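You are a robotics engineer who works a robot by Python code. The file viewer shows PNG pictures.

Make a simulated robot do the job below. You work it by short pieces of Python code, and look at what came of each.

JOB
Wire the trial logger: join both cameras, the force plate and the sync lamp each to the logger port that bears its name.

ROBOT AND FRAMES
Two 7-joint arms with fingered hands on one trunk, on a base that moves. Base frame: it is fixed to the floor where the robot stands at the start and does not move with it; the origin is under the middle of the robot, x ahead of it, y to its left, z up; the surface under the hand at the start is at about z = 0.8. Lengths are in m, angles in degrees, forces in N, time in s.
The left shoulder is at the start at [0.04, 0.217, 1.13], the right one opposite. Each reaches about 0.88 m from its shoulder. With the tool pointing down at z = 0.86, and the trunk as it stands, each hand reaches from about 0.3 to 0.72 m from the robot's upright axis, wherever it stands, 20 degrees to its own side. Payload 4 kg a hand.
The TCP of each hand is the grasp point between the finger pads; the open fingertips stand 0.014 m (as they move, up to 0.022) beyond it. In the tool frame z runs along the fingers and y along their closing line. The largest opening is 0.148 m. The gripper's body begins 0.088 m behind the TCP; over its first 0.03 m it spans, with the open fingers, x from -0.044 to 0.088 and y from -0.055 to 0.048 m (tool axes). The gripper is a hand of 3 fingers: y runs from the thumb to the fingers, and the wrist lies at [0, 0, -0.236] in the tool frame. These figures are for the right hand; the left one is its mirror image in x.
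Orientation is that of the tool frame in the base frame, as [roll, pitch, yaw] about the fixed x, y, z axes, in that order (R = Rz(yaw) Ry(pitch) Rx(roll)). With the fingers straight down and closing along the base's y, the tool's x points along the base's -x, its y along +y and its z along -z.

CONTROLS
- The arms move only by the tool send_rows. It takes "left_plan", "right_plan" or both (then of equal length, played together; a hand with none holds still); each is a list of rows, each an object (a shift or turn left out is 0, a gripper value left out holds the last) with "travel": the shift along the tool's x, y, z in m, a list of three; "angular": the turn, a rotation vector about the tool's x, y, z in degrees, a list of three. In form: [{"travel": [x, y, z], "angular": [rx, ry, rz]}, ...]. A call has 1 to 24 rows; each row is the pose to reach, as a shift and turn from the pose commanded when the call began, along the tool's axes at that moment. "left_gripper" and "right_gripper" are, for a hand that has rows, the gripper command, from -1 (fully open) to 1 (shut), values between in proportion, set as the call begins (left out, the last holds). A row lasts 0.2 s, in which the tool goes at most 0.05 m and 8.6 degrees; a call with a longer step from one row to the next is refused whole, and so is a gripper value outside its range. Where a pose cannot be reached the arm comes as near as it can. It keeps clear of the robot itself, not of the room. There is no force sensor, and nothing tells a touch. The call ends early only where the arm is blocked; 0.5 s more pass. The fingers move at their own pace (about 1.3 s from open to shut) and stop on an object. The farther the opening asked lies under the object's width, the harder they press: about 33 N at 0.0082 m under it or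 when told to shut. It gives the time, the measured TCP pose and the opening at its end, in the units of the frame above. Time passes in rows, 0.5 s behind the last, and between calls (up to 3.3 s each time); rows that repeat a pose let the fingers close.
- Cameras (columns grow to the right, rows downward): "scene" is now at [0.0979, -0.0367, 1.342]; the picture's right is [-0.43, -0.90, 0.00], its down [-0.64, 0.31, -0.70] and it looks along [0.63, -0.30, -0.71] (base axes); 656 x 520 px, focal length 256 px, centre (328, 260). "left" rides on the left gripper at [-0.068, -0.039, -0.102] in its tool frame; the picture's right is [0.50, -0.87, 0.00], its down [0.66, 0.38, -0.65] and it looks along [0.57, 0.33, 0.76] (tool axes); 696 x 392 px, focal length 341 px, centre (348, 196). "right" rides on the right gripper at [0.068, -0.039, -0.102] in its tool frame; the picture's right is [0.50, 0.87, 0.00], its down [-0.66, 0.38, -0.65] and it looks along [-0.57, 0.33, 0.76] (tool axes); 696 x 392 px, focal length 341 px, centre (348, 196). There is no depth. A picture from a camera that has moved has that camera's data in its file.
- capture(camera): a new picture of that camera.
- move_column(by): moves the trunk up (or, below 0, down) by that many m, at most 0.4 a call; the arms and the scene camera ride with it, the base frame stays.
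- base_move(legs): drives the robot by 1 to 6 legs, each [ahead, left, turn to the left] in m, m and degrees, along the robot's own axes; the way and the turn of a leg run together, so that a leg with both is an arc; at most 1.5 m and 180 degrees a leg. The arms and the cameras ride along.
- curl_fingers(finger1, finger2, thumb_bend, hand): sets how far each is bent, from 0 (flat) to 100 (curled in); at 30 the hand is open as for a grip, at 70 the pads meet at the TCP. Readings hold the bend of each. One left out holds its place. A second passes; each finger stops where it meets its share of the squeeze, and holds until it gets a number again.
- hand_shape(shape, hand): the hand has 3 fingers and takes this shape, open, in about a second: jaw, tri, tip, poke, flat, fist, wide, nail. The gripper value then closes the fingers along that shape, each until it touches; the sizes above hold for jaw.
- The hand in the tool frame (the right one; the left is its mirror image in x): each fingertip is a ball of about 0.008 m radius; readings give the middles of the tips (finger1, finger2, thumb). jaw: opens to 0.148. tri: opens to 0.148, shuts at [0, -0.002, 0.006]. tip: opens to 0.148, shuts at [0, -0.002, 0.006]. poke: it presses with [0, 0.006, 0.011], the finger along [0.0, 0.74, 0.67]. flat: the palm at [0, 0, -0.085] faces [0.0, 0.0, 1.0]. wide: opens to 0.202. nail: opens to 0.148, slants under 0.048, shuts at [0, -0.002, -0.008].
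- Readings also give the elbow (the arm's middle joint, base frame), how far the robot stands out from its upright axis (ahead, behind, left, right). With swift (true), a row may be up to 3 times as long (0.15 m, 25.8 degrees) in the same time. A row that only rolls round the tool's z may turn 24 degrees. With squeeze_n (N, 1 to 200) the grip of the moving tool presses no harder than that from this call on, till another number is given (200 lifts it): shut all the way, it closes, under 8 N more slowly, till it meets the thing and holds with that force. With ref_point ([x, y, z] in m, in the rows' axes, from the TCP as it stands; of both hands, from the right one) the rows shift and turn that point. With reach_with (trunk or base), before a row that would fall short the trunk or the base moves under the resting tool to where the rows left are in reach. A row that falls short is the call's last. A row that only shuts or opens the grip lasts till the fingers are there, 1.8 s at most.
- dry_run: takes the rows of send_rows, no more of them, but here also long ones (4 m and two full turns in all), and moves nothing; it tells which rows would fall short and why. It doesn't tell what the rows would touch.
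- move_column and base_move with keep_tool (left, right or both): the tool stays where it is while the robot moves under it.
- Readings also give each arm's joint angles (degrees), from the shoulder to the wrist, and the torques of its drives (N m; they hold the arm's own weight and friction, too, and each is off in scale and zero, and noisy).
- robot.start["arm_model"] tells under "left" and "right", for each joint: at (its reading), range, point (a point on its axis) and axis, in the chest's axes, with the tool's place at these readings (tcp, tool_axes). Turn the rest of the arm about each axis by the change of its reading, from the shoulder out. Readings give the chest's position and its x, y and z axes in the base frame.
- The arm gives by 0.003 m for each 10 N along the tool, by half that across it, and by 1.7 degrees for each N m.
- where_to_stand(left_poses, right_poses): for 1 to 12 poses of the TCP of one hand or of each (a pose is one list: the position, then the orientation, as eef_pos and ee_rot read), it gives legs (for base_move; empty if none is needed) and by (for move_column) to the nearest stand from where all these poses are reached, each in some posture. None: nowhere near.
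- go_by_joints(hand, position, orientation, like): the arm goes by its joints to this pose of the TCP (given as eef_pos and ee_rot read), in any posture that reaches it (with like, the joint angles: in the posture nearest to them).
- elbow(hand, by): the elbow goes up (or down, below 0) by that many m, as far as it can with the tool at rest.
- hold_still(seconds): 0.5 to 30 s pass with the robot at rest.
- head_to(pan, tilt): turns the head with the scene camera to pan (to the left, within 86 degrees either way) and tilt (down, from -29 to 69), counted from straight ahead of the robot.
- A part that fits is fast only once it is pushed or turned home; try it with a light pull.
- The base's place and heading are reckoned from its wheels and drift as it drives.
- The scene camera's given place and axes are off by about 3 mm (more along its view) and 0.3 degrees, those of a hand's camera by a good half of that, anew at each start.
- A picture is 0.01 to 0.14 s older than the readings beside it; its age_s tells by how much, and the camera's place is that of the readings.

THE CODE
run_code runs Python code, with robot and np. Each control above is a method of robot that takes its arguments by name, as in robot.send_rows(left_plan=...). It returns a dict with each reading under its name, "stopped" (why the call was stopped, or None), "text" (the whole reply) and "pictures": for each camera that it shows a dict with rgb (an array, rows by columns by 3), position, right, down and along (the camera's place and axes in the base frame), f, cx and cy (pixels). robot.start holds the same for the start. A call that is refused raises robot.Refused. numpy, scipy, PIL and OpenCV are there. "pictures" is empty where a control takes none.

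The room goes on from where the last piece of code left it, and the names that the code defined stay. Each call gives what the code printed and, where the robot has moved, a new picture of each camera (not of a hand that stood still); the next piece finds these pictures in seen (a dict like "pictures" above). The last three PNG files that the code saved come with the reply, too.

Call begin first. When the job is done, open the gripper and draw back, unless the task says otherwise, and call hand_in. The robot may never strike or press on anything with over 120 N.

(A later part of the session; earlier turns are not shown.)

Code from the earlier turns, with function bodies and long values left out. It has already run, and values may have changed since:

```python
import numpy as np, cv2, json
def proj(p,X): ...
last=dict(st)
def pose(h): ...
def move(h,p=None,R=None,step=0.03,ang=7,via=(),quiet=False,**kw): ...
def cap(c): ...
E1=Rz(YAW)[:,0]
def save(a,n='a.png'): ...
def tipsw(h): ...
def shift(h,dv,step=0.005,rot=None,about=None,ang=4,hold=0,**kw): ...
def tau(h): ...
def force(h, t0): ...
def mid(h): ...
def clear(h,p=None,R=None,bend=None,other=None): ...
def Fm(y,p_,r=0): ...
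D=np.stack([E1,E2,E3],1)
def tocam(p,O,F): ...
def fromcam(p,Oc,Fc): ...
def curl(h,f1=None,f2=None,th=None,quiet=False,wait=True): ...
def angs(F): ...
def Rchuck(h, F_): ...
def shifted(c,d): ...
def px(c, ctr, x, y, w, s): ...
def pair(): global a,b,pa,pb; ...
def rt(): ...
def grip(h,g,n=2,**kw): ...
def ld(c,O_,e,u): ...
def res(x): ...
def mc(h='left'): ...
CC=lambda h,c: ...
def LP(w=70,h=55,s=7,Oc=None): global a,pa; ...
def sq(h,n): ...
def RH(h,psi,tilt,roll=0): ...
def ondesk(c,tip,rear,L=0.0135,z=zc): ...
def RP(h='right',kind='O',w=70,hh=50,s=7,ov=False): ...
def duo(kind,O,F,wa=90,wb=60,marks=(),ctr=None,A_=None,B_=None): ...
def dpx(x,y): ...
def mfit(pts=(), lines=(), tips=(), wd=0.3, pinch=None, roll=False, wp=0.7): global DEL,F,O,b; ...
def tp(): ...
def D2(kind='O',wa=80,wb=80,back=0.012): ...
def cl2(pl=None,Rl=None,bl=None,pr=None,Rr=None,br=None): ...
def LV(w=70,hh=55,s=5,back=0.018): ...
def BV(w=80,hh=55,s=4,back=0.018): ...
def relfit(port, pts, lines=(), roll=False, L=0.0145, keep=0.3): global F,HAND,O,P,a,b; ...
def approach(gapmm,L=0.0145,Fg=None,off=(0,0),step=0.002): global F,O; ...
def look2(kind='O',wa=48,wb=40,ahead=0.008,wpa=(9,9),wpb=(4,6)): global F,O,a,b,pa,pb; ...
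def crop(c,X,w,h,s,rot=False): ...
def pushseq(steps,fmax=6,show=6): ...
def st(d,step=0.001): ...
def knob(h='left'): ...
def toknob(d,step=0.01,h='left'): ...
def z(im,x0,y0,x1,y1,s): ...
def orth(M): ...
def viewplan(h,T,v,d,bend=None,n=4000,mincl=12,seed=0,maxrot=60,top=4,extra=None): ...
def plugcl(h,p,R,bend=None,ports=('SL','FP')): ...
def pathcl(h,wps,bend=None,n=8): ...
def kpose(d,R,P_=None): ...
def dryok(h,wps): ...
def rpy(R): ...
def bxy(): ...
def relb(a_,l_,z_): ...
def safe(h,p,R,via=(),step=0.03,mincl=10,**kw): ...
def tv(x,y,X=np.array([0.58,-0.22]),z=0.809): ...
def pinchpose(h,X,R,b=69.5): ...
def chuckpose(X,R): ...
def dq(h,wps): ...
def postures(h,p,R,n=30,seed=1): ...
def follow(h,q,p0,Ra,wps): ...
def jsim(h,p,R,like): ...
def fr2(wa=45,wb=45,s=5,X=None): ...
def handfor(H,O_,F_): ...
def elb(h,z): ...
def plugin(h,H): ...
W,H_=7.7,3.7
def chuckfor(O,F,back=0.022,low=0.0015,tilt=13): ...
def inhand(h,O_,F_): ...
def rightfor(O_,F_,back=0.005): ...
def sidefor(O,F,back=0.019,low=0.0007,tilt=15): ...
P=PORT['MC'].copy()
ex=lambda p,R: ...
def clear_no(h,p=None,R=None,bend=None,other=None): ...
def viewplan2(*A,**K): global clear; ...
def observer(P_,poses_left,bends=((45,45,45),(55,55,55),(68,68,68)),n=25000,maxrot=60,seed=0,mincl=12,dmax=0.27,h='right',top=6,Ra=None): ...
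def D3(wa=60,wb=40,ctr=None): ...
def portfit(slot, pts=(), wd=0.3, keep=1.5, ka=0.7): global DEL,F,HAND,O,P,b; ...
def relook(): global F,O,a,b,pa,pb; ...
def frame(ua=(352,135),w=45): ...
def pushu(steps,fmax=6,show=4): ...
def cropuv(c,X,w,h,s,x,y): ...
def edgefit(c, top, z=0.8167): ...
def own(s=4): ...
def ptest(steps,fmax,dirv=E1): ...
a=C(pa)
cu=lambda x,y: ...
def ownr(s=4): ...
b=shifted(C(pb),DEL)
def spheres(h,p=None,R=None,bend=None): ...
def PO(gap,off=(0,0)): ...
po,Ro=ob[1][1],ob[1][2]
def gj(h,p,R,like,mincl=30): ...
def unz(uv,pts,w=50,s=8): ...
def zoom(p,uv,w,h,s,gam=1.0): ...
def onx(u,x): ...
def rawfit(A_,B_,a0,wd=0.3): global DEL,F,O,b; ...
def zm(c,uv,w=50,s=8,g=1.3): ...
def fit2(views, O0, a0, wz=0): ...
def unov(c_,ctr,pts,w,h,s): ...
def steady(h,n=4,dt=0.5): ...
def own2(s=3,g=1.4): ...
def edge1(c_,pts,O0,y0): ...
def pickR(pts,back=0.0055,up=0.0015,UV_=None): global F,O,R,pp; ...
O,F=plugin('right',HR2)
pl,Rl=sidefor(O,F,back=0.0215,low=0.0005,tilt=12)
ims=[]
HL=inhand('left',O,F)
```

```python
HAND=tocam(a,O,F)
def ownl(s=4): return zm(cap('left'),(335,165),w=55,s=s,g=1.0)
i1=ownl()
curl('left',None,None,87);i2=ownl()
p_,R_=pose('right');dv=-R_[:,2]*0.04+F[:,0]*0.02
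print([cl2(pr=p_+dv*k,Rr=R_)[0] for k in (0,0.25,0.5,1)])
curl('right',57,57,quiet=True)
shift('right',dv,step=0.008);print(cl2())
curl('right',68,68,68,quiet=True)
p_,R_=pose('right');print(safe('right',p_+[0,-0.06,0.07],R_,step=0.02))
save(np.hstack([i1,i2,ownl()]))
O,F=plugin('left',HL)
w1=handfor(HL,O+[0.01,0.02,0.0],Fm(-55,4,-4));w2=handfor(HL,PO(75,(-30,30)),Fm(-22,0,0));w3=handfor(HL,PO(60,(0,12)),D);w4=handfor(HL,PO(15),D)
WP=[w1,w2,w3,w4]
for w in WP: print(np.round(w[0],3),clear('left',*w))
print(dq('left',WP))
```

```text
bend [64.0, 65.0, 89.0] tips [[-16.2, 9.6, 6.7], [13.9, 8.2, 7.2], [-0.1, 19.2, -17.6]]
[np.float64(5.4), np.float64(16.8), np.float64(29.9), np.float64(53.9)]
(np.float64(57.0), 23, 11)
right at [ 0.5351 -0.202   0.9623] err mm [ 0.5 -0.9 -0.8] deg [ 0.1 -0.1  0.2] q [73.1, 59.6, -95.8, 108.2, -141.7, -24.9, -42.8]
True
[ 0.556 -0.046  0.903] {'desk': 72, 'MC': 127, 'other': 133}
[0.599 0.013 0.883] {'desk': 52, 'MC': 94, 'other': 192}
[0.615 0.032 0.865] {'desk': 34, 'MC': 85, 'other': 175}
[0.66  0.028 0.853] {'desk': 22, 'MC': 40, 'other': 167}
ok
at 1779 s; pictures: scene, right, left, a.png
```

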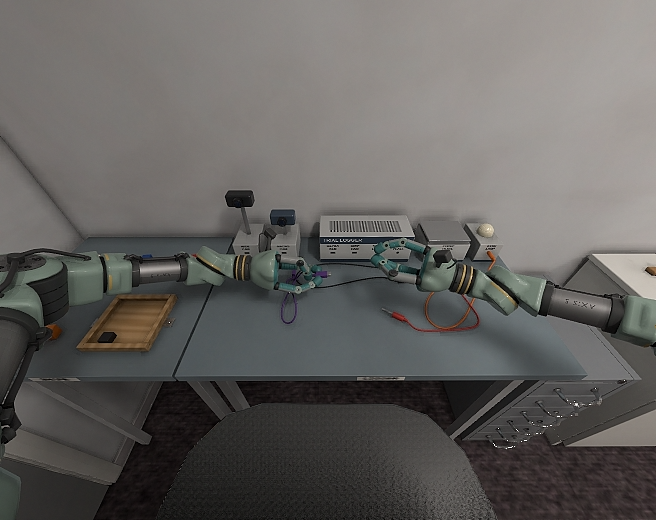

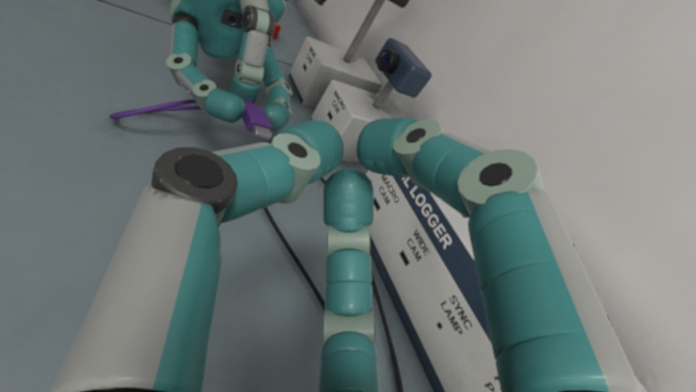

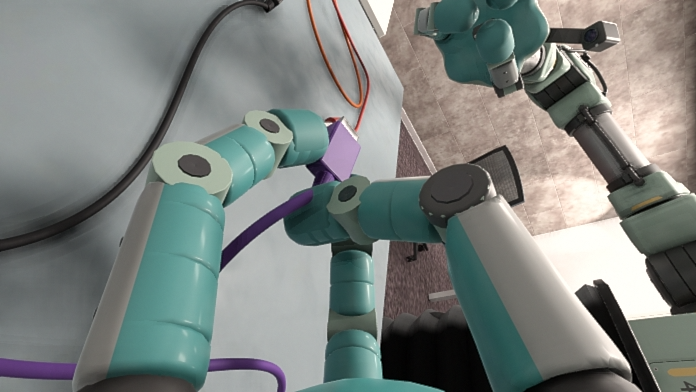

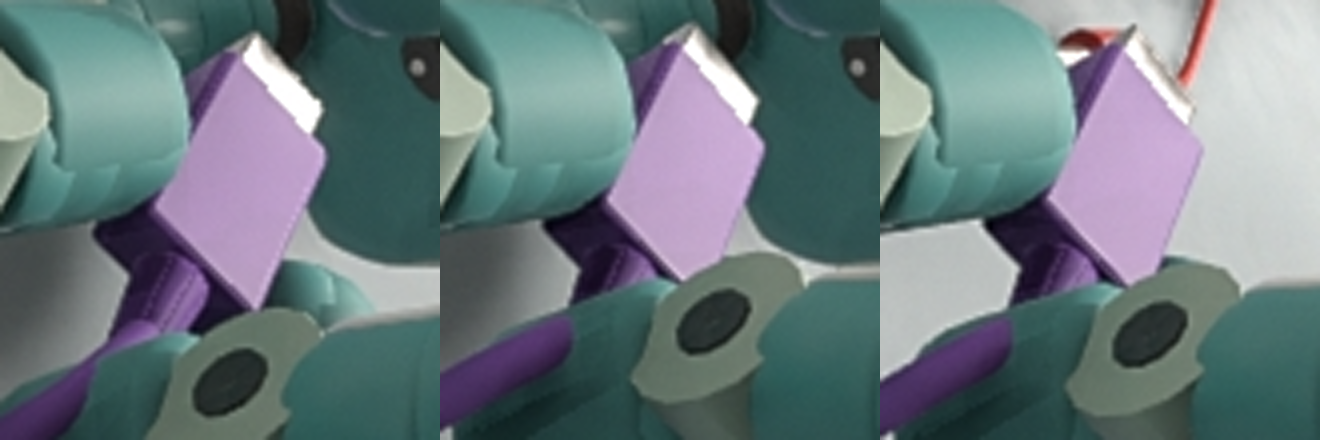

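```python
ims=[]
for w in WP[:3]:
    move('left',*w,step=0.012,ang=4);print(last['left_elbow'])
    if last['left_elbow'][2]<0.93: elb('left',0.99)
    ims.append(ownl(3))
steady('left',2)
save(np.hstack(ims))
```

```text
left at [ 0.5556 -0.0452  0.9036] err mm [-0.   0.7  0.4] deg [-0.1 -0.2 -0.1] q [49.2, 47.0, -68.8, 120.5, 22.7, -28.4, -131.7]
[0.3102, 0.3986, 0.9483]
left at [0.599  0.0131 0.8829] err mm [-0.2  0.  -0.2] deg [ 0.  -0.1  0.3] q [36.1, 35.4, -55.9, 125.3, 13.6, -76.5, -110.6]
[0.2923, 0.3427, 0.8743]
  elbow [0.3568, 0.3679, 0.9832] [63.1, 41.7, -91.5, 125.4, 11.7, -82.8, -78.8]
left at [0.6142 0.0324 0.8662] err mm [-0.9  0.3  1.1] deg [ 0.1  0.1 -0.3] q [53.0, 30.1, -80.5, 118.6, 20.5, -113.1, -69.1]
[0.3551, 0.3044, 0.921]
  elbow [0.3961, 0.2969, 0.9948] [69.9, 29.7, -102.3, 118.5, 31.8, -119.3, -47.5]
left tips [[-16.2, 9.6, 6.7], [13.9, 8.2, 7.2], [-1.0, 17.8, -17.6]] swing [0. 0. 0.]
at 1790 s; pictures: scene, left, a.png
```

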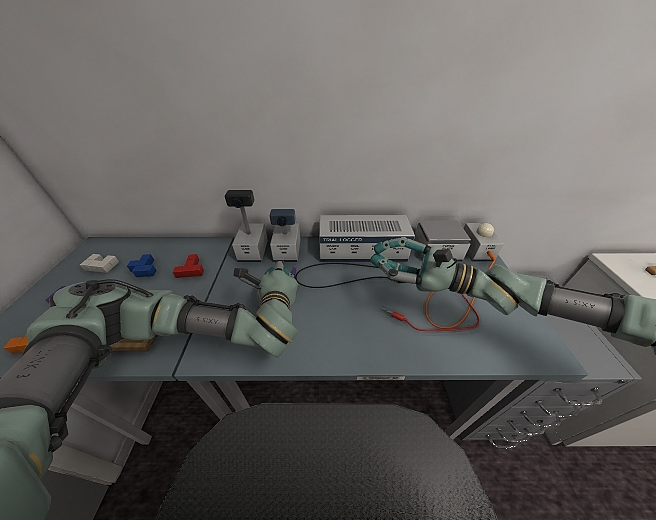

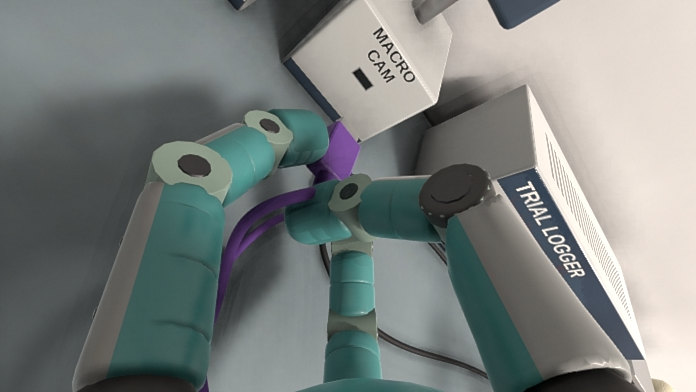

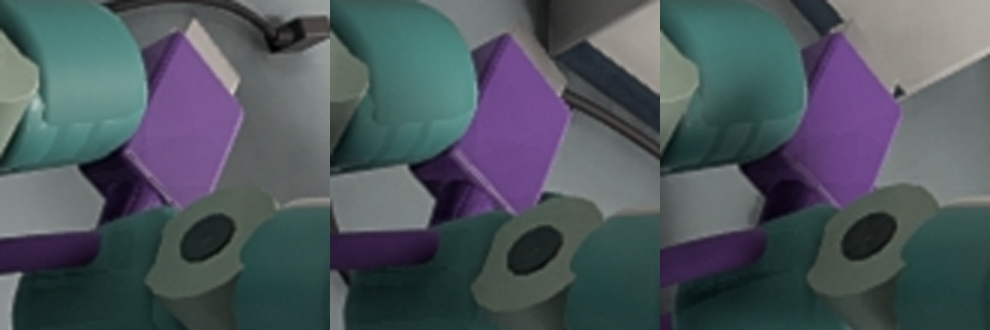

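```python
via=[(po+np.array([-0.05,-0.04,0.05]),Ro)]
print(safe('right',po,Ro,via=via,step=0.02))
move('left',*w4,step=0.008);print(last['left_elbow'])
pair();O,F=fromcam(a,*HAND);print(np.round((O+F[:,0]*0.0095-P)@D*1e3,1),angs(F));D3(70,70,ctr=P-E1*0.024)
```

```text
right at [ 0.7035 -0.0666  0.9577] err mm [ 0.4 -0.1  3.2] deg [-0.3 -0.   0.3] q [70.8, 23.8, -89.0, 64.9, -142.0, -36.9, -69.4]
True
left at [0.6614 0.0269 0.8509] err mm [ 1.5 -1.2 -2.2] deg [ 0.   0.3 -0.3] q [73.3, 27.4, -105.4, 108.3, 28.5, -107.1, -50.1]
[0.4102, 0.2851, 1.0122]
[-13.6  -0.3  -1.1] [-0.3956 -0.4222  0.1273]
at 1797 s; pictures: scene, right, left, a.png
```

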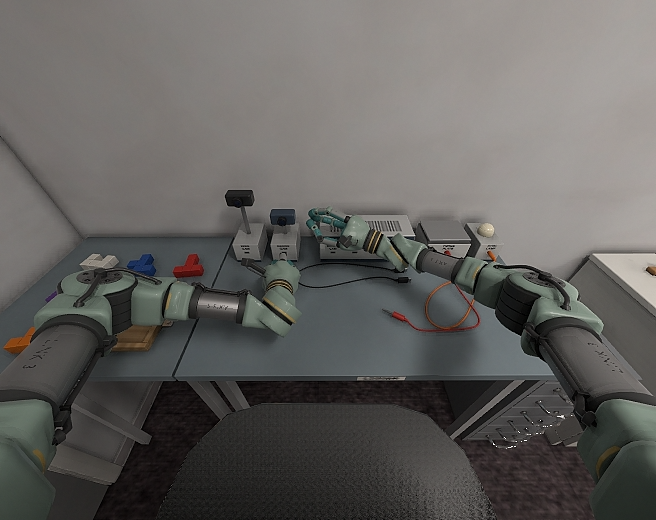

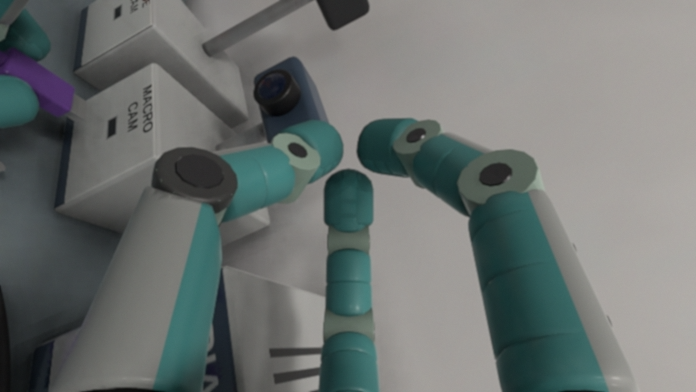

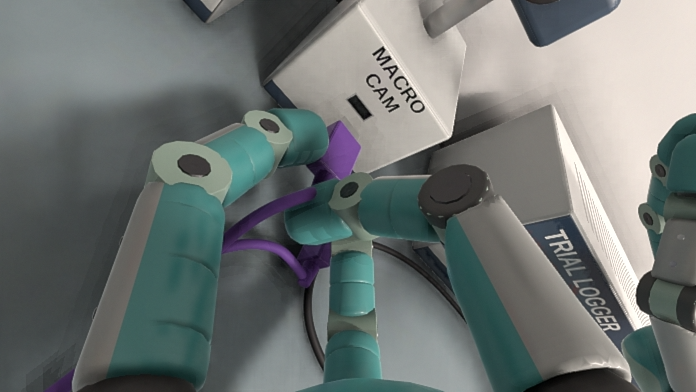

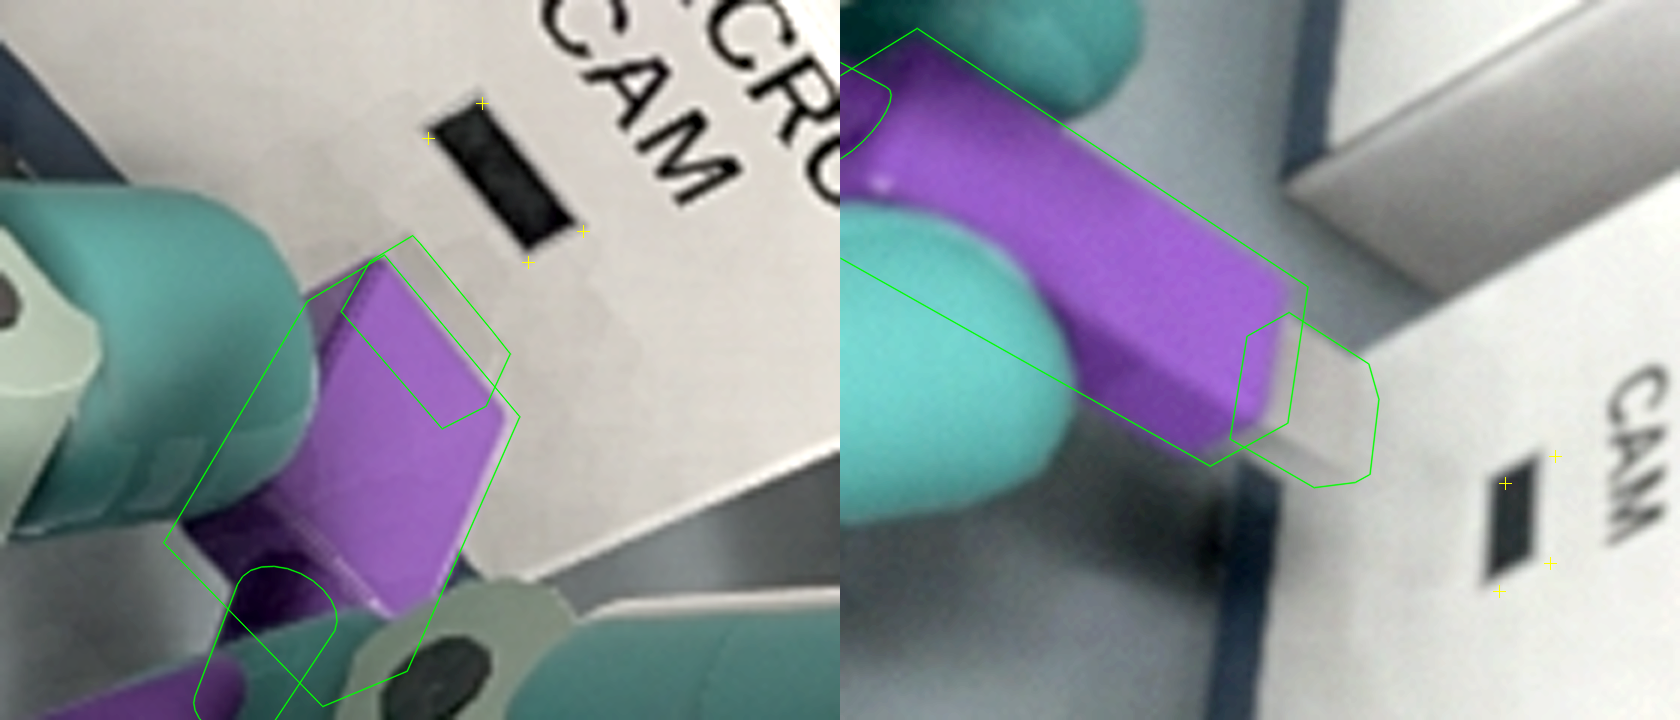

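```python
portfit([(424,130,(1,-1)),(476,95,(1,1)),(580,220,(-1,1)),(526,254,(-1,-1)),(1488,478,(1,-1)),(1541,450,(1,1)),(1534,557,(-1,1)),(1482,588,(-1,-1))],
 pts=[(382,256,(-.3,W,H_)),(506,412,(-.3,-W,H_)),(305,293,(-.3,W,-H_)),(180,525,(-27.7,W,-H_)),(262,480,(-27.7,W,H_),0.5),(1290,288,(-.3,W,H_)),(1262,420,(-.3,-W,H_)),(1188,462,(-.3,-W,-H_)),(915,42,(-27.7,W,H_)),(882,183,(-27.7,-W,H_))],keep=0.5,ka=0.15)
approach(5,L=0.0095,Fg=D)
relook();D3(70,70,ctr=P-E1*0.020)
```

```text
res [ 0.  -0.2  0.3 -0.1 -0.2  0.4 -0.2 -0.1  0.3  0.1 -0.3  0.2 -0.1  0.1  0.1 -0.4 -0.3 -0.6 -0.  -0.5  0.1  0.4  0.1  0.4 -0.   0.5 -0.4  0.6  0.5  0.8  0.4
 -0.4  0.9 -0.6 -1.1 -0.3] 
d [-0.1 -1.8  2.5] dP [ 0.5  0.6 -0. ] dO [ 0.8  0.5 -0.5] ypr [ 0.2 -2.9  1.9] tip rel port [-13.8  -0.4  -2. ]
move [8.3 0.4 2. ] [-1.8 -2.9 -0.2]
tip rel port [-7.   1.8  0.3] [ 0.3  0.2 -0.1]
at 1799 s; pictures: scene, left, a.png
```

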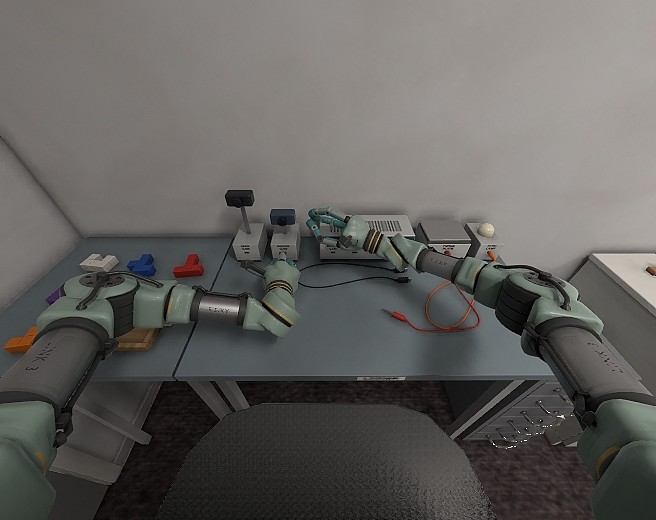

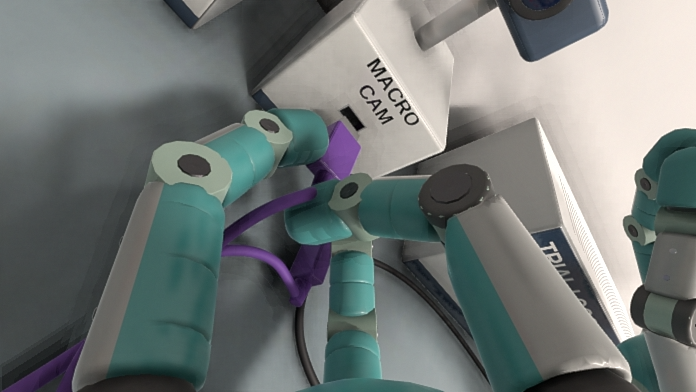

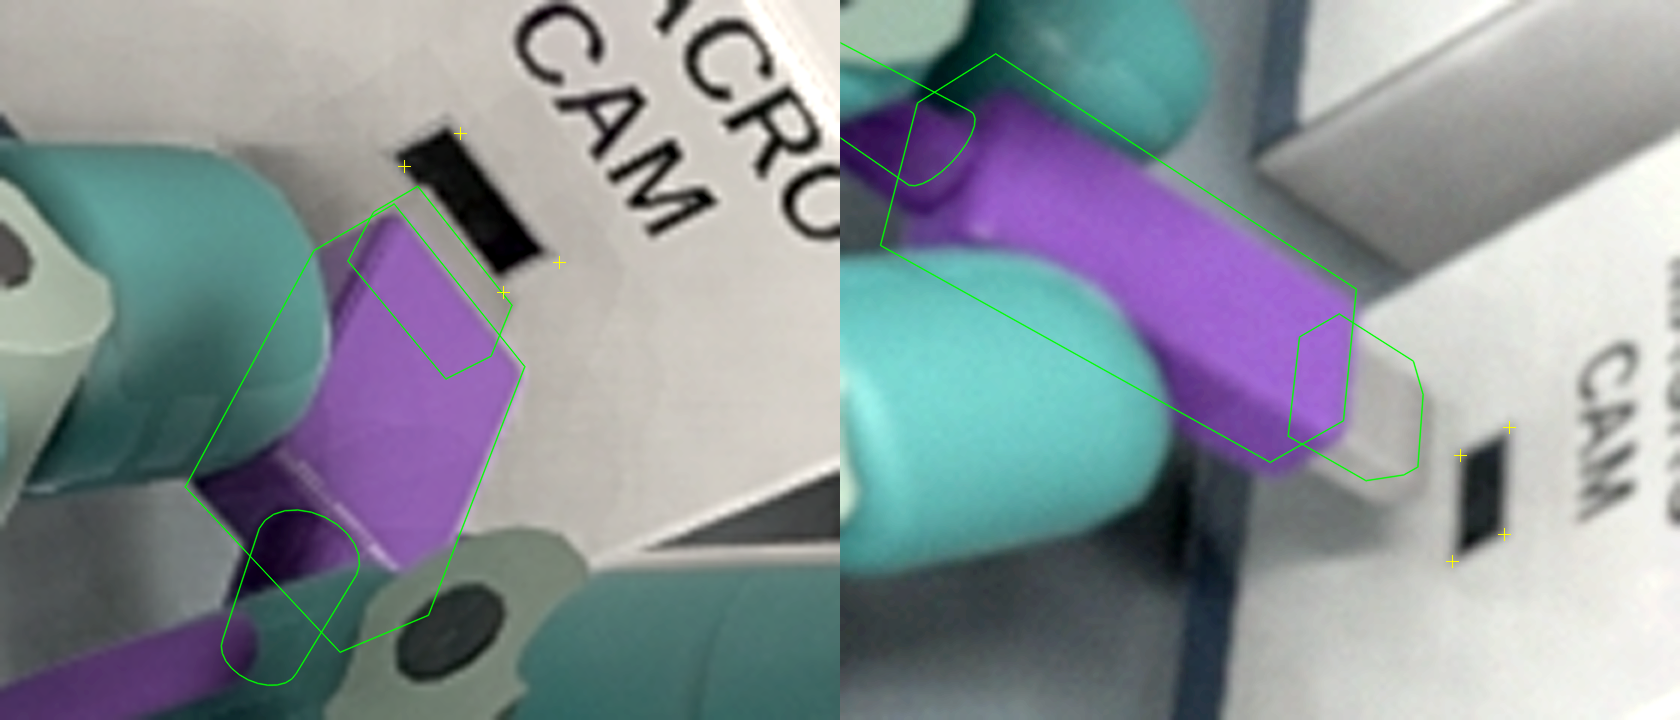

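```python
portfit([(395,157,(1,-1)),(452,125,(1,1)),(547,252,(-1,1)),(1460,456,(1,-1)),(1510,430,(1,1)),(1505,532,(-1,1)),(1456,560,(-1,-1))],
 pts=[(395,210,(-.3,W,H_)),(523,370,(-.3,-W,H_)),(190,483,(-27.7,W,-H_)),(280,450,(-27.7,W,H_)),(1358,313,(-.3,W,H_)),(1340,440,(-.3,-W,H_)),(1272,480,(-.3,-W,-H_)),(1005,92,(-27.7,W,H_)),(975,232,(-27.7,-W,H_))],keep=0.8,ka=0.3)
approach(2.5,L=0.0095,Fg=D)
def frame(ua=(345,145),w=45):
    l=cap('left');r=dict(b);r['rgb']=cap('right')['rgb']
    A=zoom(l,ua,w,48,5);B=np.clip(zoom(r,proj(r,P-E1*0.014),w,38,5)*1.35,0,255).astype(np.uint8)
    return np.vstack([A,B])
t0=tau('left')
pushu([(1.5,0,0),(1.5,0,0),(1.0,0,0)],fmax=4)
```

```text
res [-0.1 -0.2 -0.2 -0.5  0.6  0.1  0.1 -0.1 -0.1 -0.2 -0.2  0.4 -0.5  0.3  0.2  0.4 -0.8 -0.   0.8  0.5 -0.5 -0.4 -0.1  0.   0.4  0.3  0.7 -0.2  0.2 -0.1 -0.5
 -0.4] 
d [-1.6  0.2  1.4] dP [-0.7  1.3  0.3] dO [ 0.2 -0.2 -0.1] ypr [0.4 0.7 1.3] tip rel port [-6.1  0.3 -0. ]
move [ 3.1 -0.3  0. ] [-1.3  0.7 -0.4]
mid [-32.1  -0.9   1.9] F [-0.2 -0.1  0.3] [[-16.2, 9.6, 6.7], [13.9, 8.2, 7.2]]
mid [-30.9  -2.6   0.6] F [-1.6 -0.4  0.6] [[-16.2, 9.6, 6.7], [13.9, 8.2, 7.2]]
mid [-28.1  -1.9   1. ] F [-0.7 -0.4  0.3] [[-16.2, 9.6, 6.7], [13.4, 9.1, 7.5]]
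at 1802 s; pictures: scene, left, a.png
```

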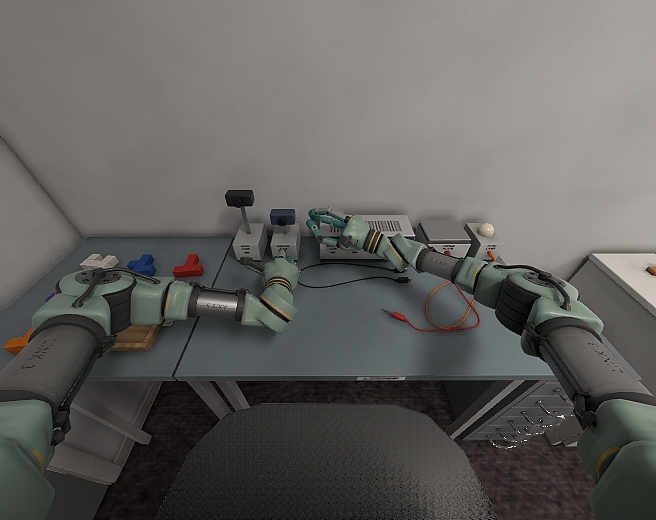

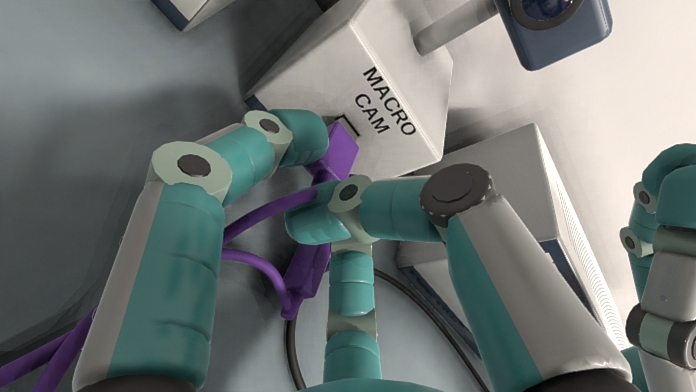

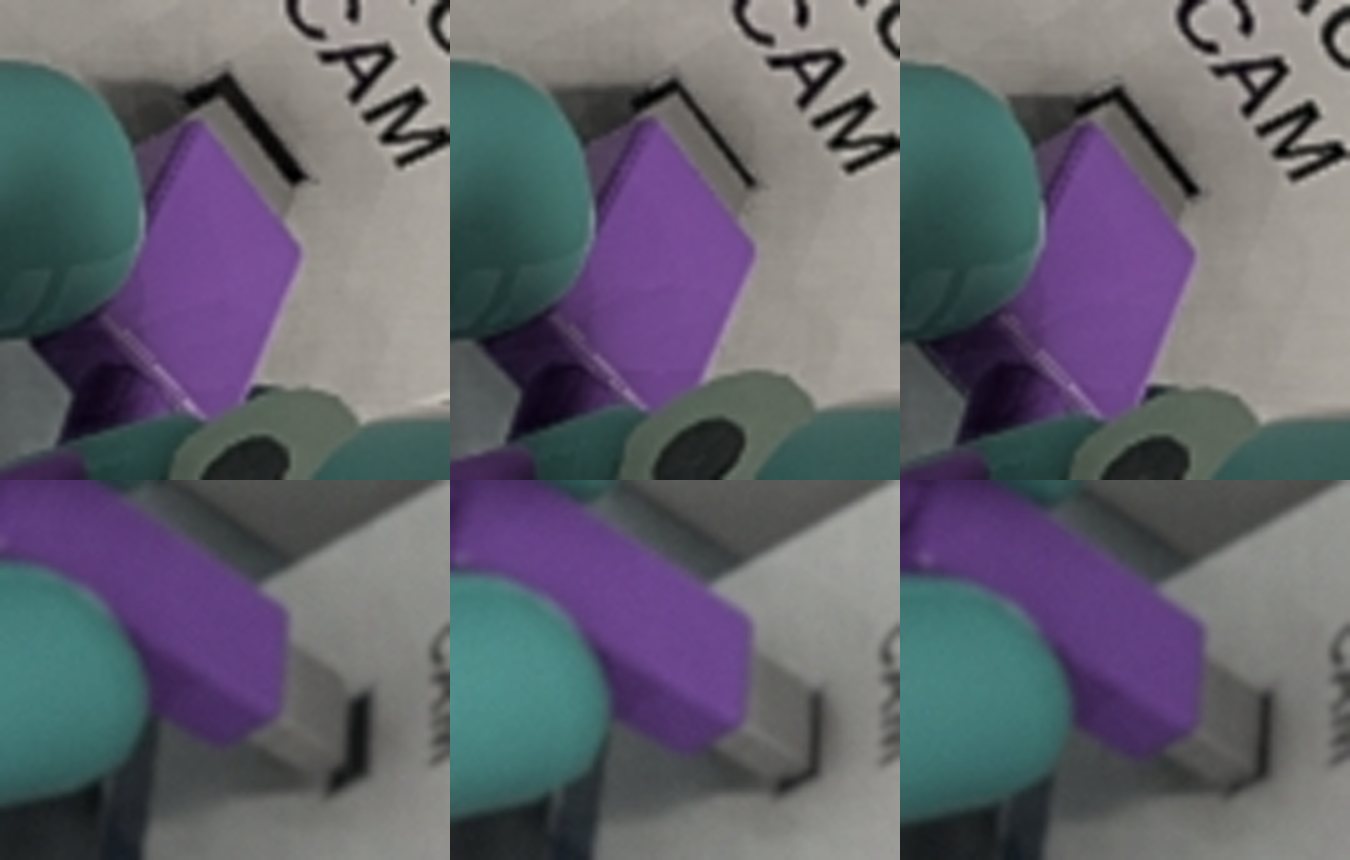

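```python
def pushu(steps,fmax=6,show=4):
    ims=[]
    for d in steps:
        shift('left',D@np.array(d)*1e-3,step=0.0015);F_=force('left',t0)
        print('mid',np.round((mid('left')-P)@D*1e3,1),'F',np.round(F_,1),np.round(np.array(last['left_fingertips'])*1e3,1).tolist());ims.append(frame())
        if np.linalg.norm(F_)>fmax or last.get('stopped'): break
    save(np.hstack(ims[-show:]))
pushu([(1,0,0.2),(1,0,0),(1,0,0),(1,0,0)],fmax=7)
```

```text
mid [-28.7  -1.5   0.1] F [-1.3  0.3  0.2] [[-16.2, 9.6, 6.7], [13.4, 9.1, 7.5], [-1.1, 18.8, -18.2]]
mid [-28.5  -1.6   0. ] F [-2.5  0.2  0.6] [[-16.2, 9.6, 6.7], [13.4, 9.1, 7.5], [-1.1, 18.8, -18.2]]
mid [-26.8  -1.6   0.6] F [-3.4 -0.4  0.7] [[-16.1, 11.1, 7.1], [13.4, 9.1, 7.5], [0.1, 19.2, -18.6]]
mid [-26.3  -0.9   0.7] F [-2.9  0.1  0.1] [[-16.1, 11.1, 7.1], [13.4, 9.1, 7.5], [0.1, 19.2, -18.6]]
at 1804 s; pictures: scene, left, a.png
```

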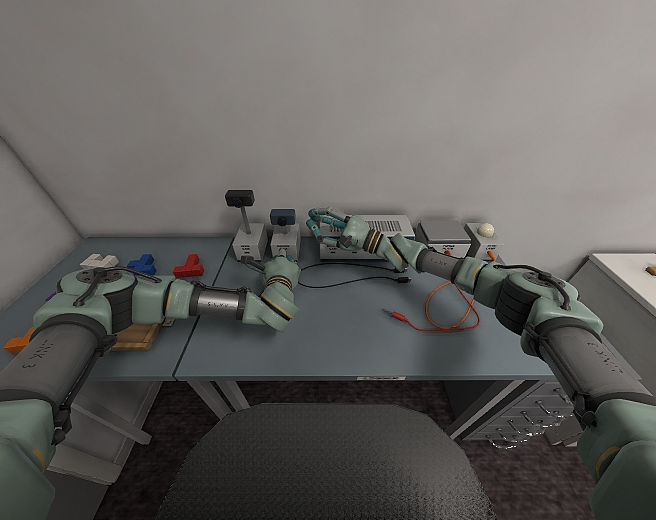

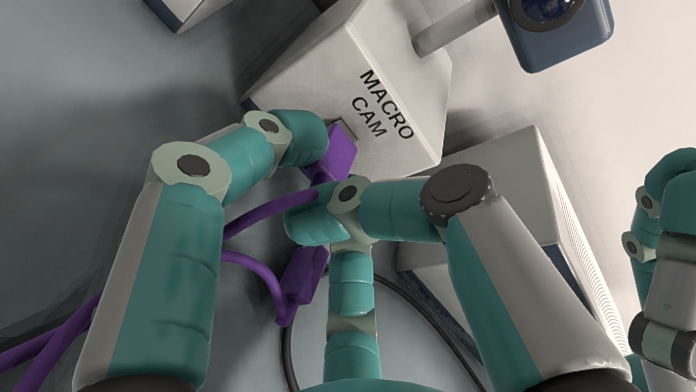

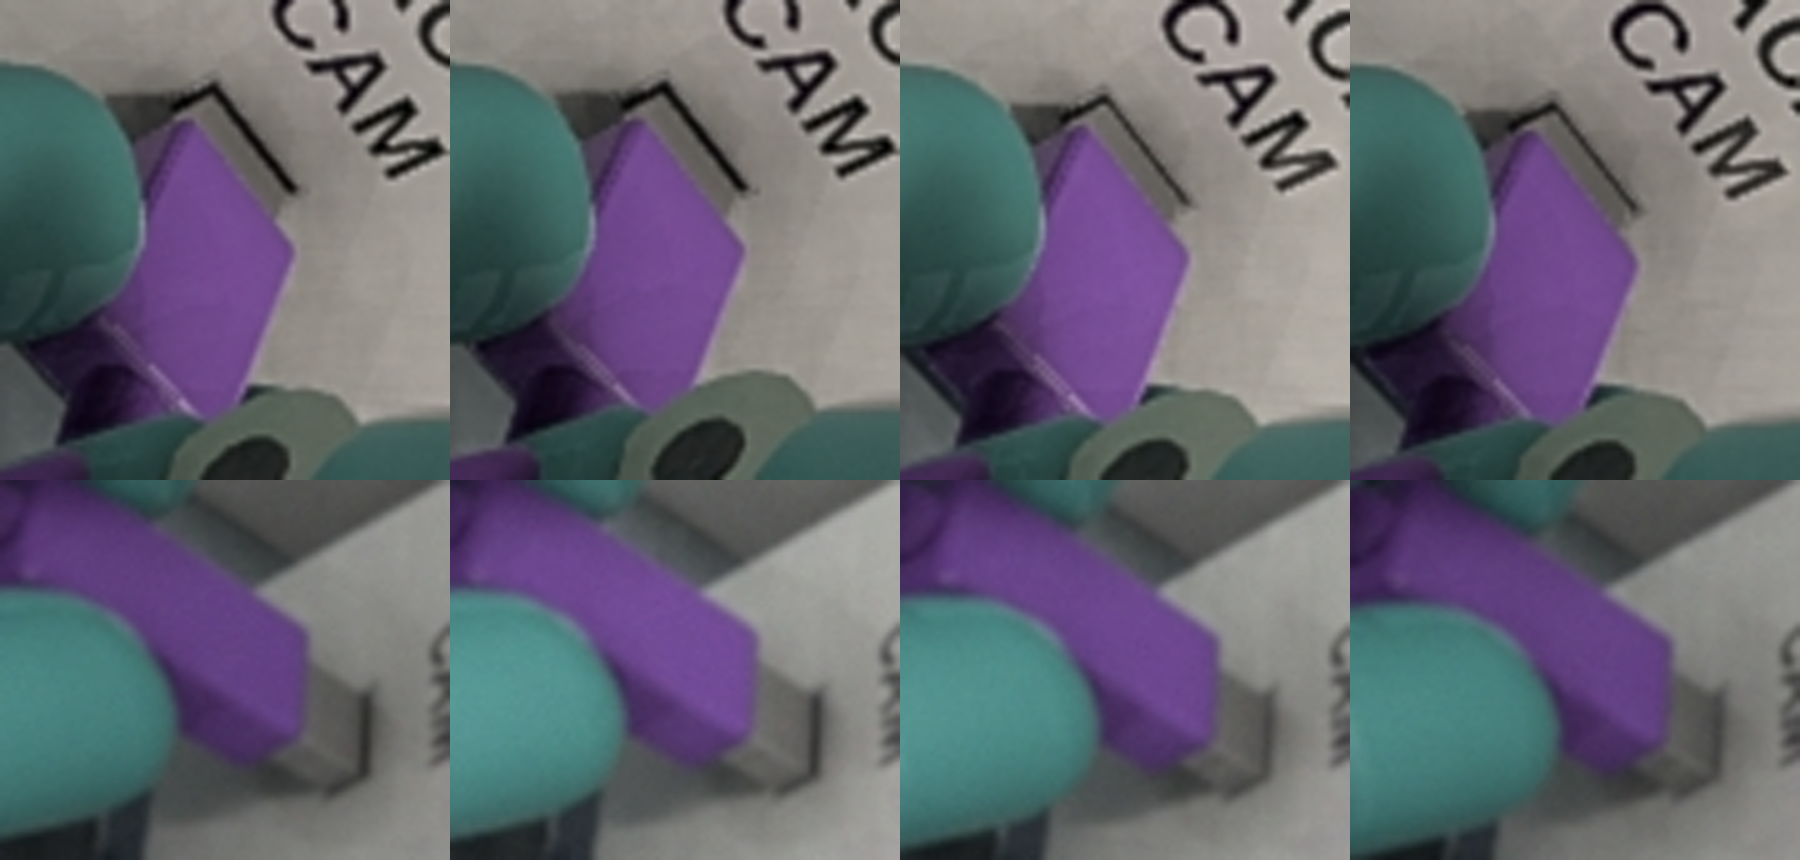

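```python
pushu([(1,0,0)]*4,fmax=9)
```

```text
mid [-26.3  -0.9   0.8] F [-2.3  0.2 -0.3] [[-16.1, 11.1, 7.1], [13.4, 9.1, 7.5], [0.1, 19.2, -18.6]]
mid [-23.3  -2.9   2. ] F [-1.7  0.1 -0. ] [[-14.7, 9.6, 6.9], [12.3, 8.8, 7.6], [0.3, 19.4, -19.0]]
mid [-22.   -2.9   2.2] F [-3.5  0.   0.4] [[-14.5, 10.3, 7.1], [12.3, 8.8, 7.6], [0.3, 19.4, -19.0]]
mid [-21.6  -2.6   2.1] F [-3.3  0.3  0.2] [[-15.1, 9.9, 7.6], [12.3, 8.8, 7.6], [0.3, 19.4, -19.0]]
at 1806 s; pictures: scene, left, a.png
```

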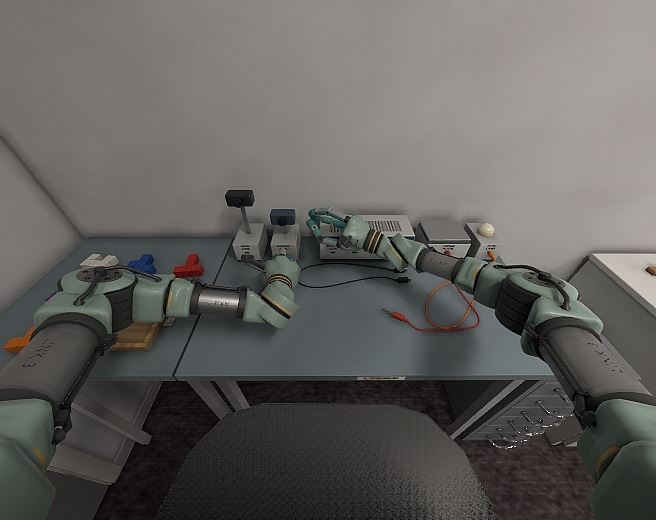

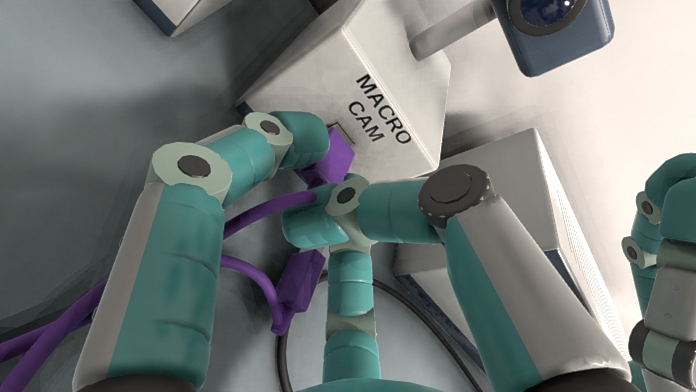

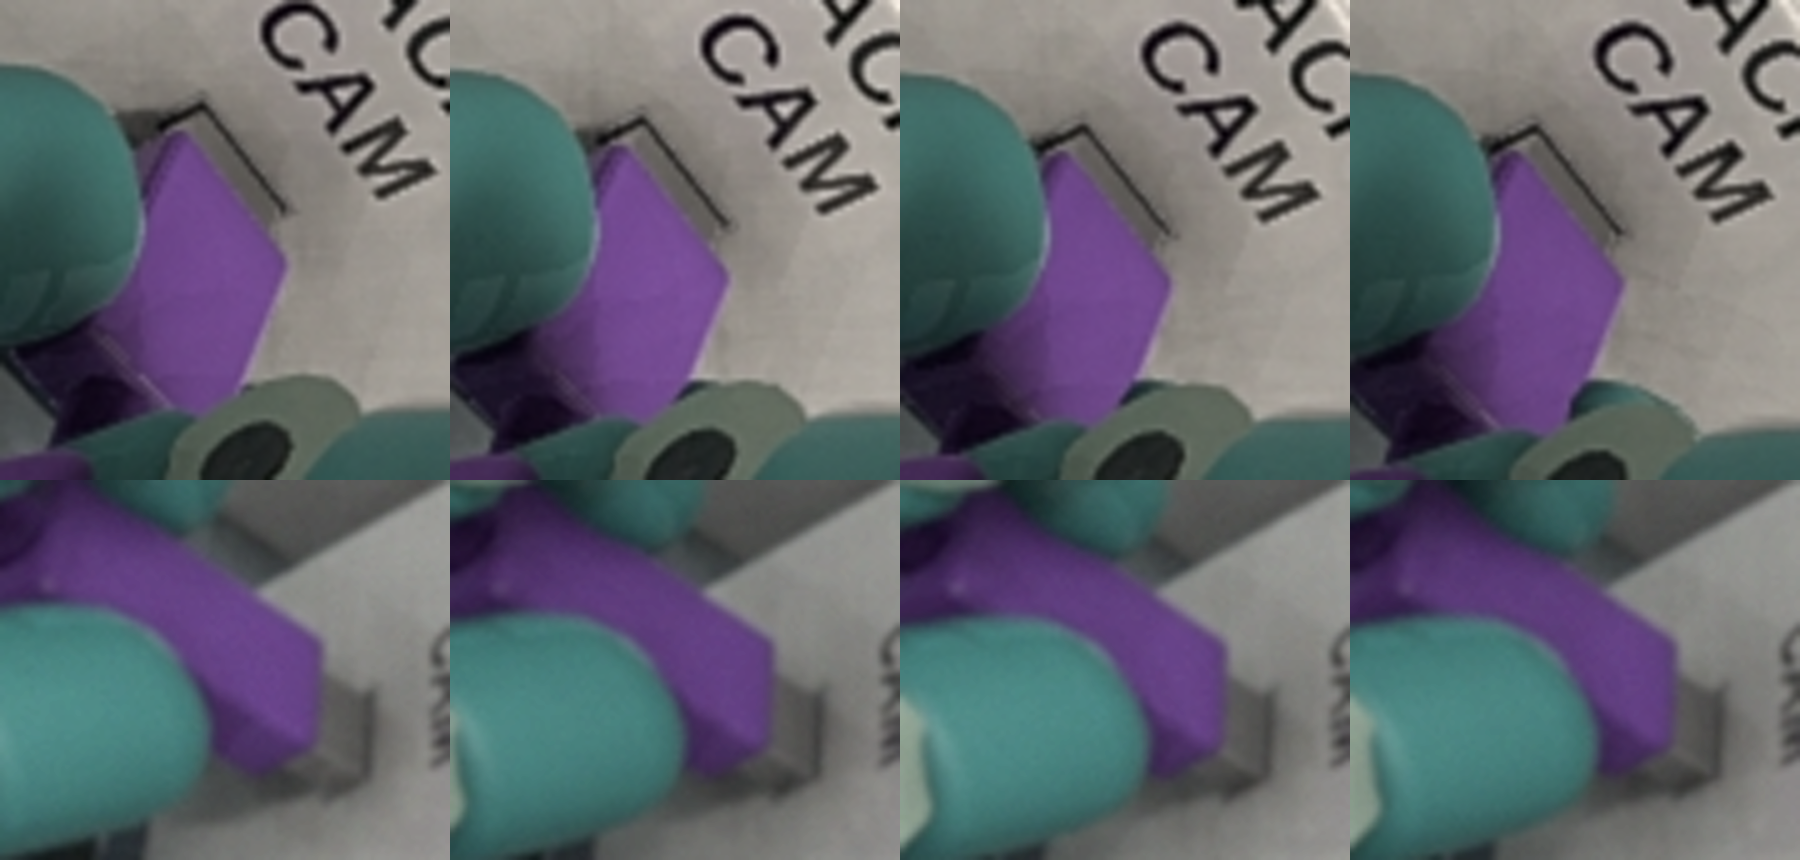

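```python
relook();D3(80,80,ctr=P-E1*0.030);print(np.round((tipsw('left')-P)@D*1e3,1))
```

```text
tip rel port [ 8.7 -2.7  2. ] [-0.3 -0.1  0.1]
[[-22.6  11.    3.2]
 [-20.7 -16.2   0.8]
 [-49.8  -5.6  -1.1]]
at 1806 s; pictures: scene, a.png
```

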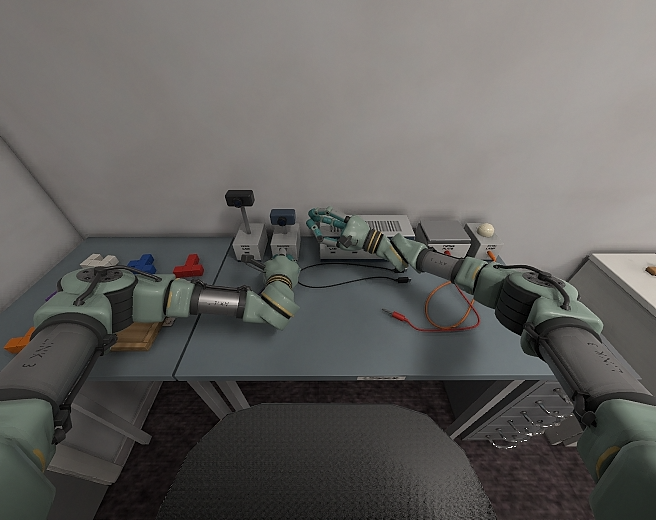

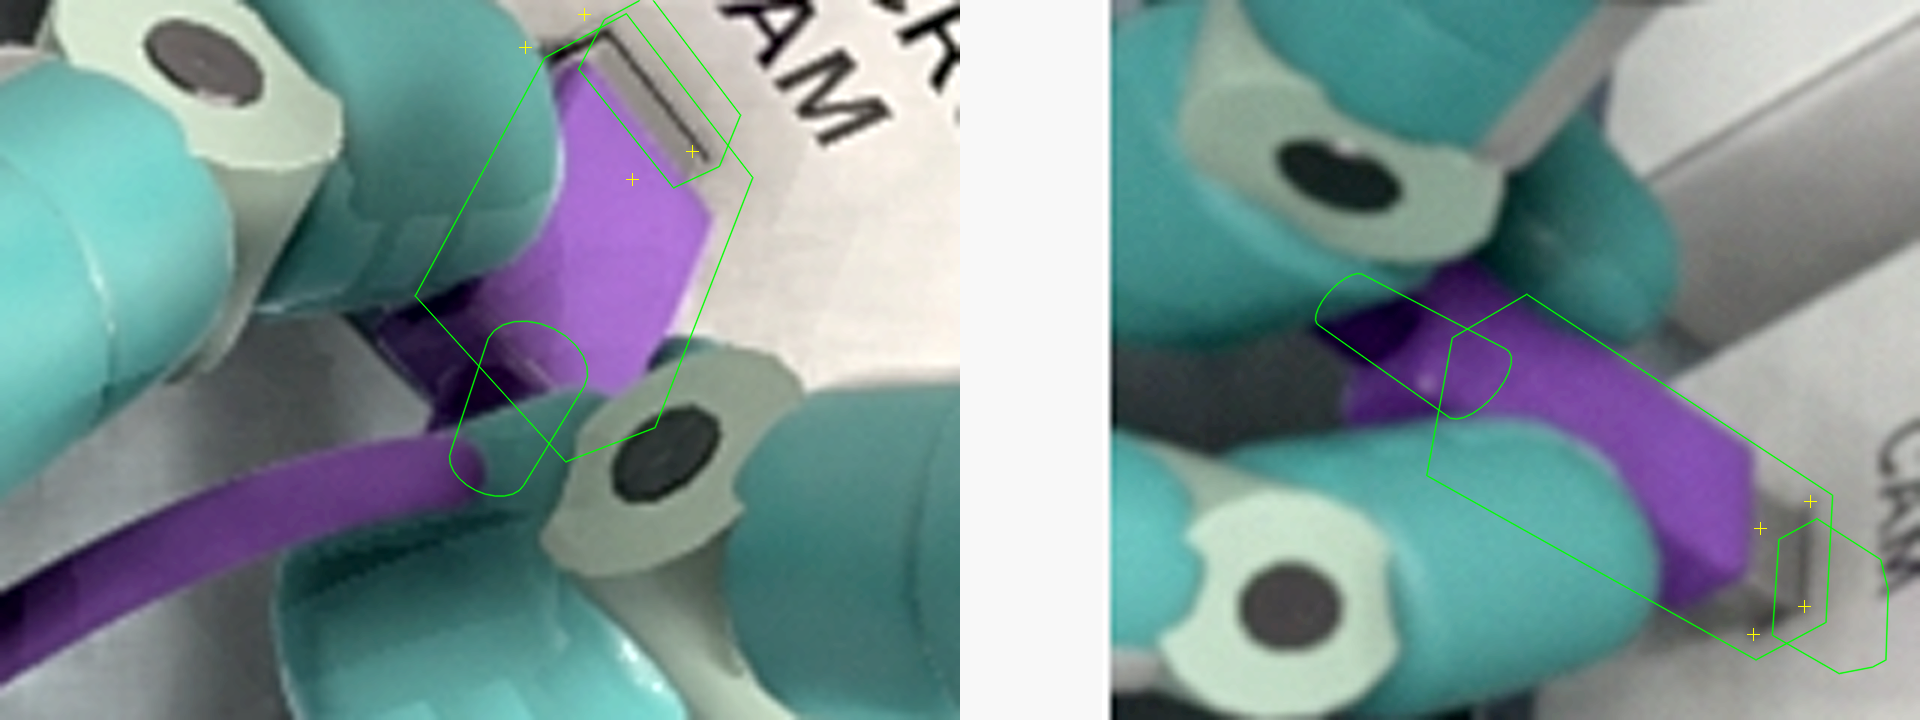

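```python
portfit([(607,28,(1,1)),(713,163,(-1,1)),(1810,503,(1,1)),(1804,605,(-1,1)),(1753,634,(-1,-1))],
 pts=[(588,62,(-.3,W,H_)),(713,215,(-.3,-W,H_)),(375,330,(-27.7,W,-H_)),(1755,460,(-.3,W,H_)),(1745,575,(-.3,-W,H_)),(1425,385,(-27.7,-W,H_)),(1478,262,(-27.7,W,H_)),(1342,420,(-27.7,-W,-H_))],keep=0.1,ka=0.1)
tp();D3(80,80,ctr=P-E1*0.030)
```

```text
res [ 0.1 -0.2  0.1 -0.1 -0.2 -0.1 -0.2  0.3 -0.  -0.   0.1 -0.6 -0.9  1.1  0.4 -0.2  1.3  0.5  0.1  1.5  0.2 -0.5 -2.9 -1.4  1.9  0. ] 
d [-1.1 -3.9  2.4] dP [ 0.6 -1.9  0.5] dO [-4.3  0.3 -1.9] ypr [-1.7 -1.4  1.8] tip rel port [ 3.7 -0.6 -0.6]
right tips [[6.8, -82.2, 134.8], [19.1, -85.1, 119.6], [0.3, -77.5, 117.1]] 
left tips [[-18.4, 12.9, 2.2], [-15.6, -14.4, 0.8], [-45.0, -4.7, -2.2]]
at 1806 s; pictures: a.png
```

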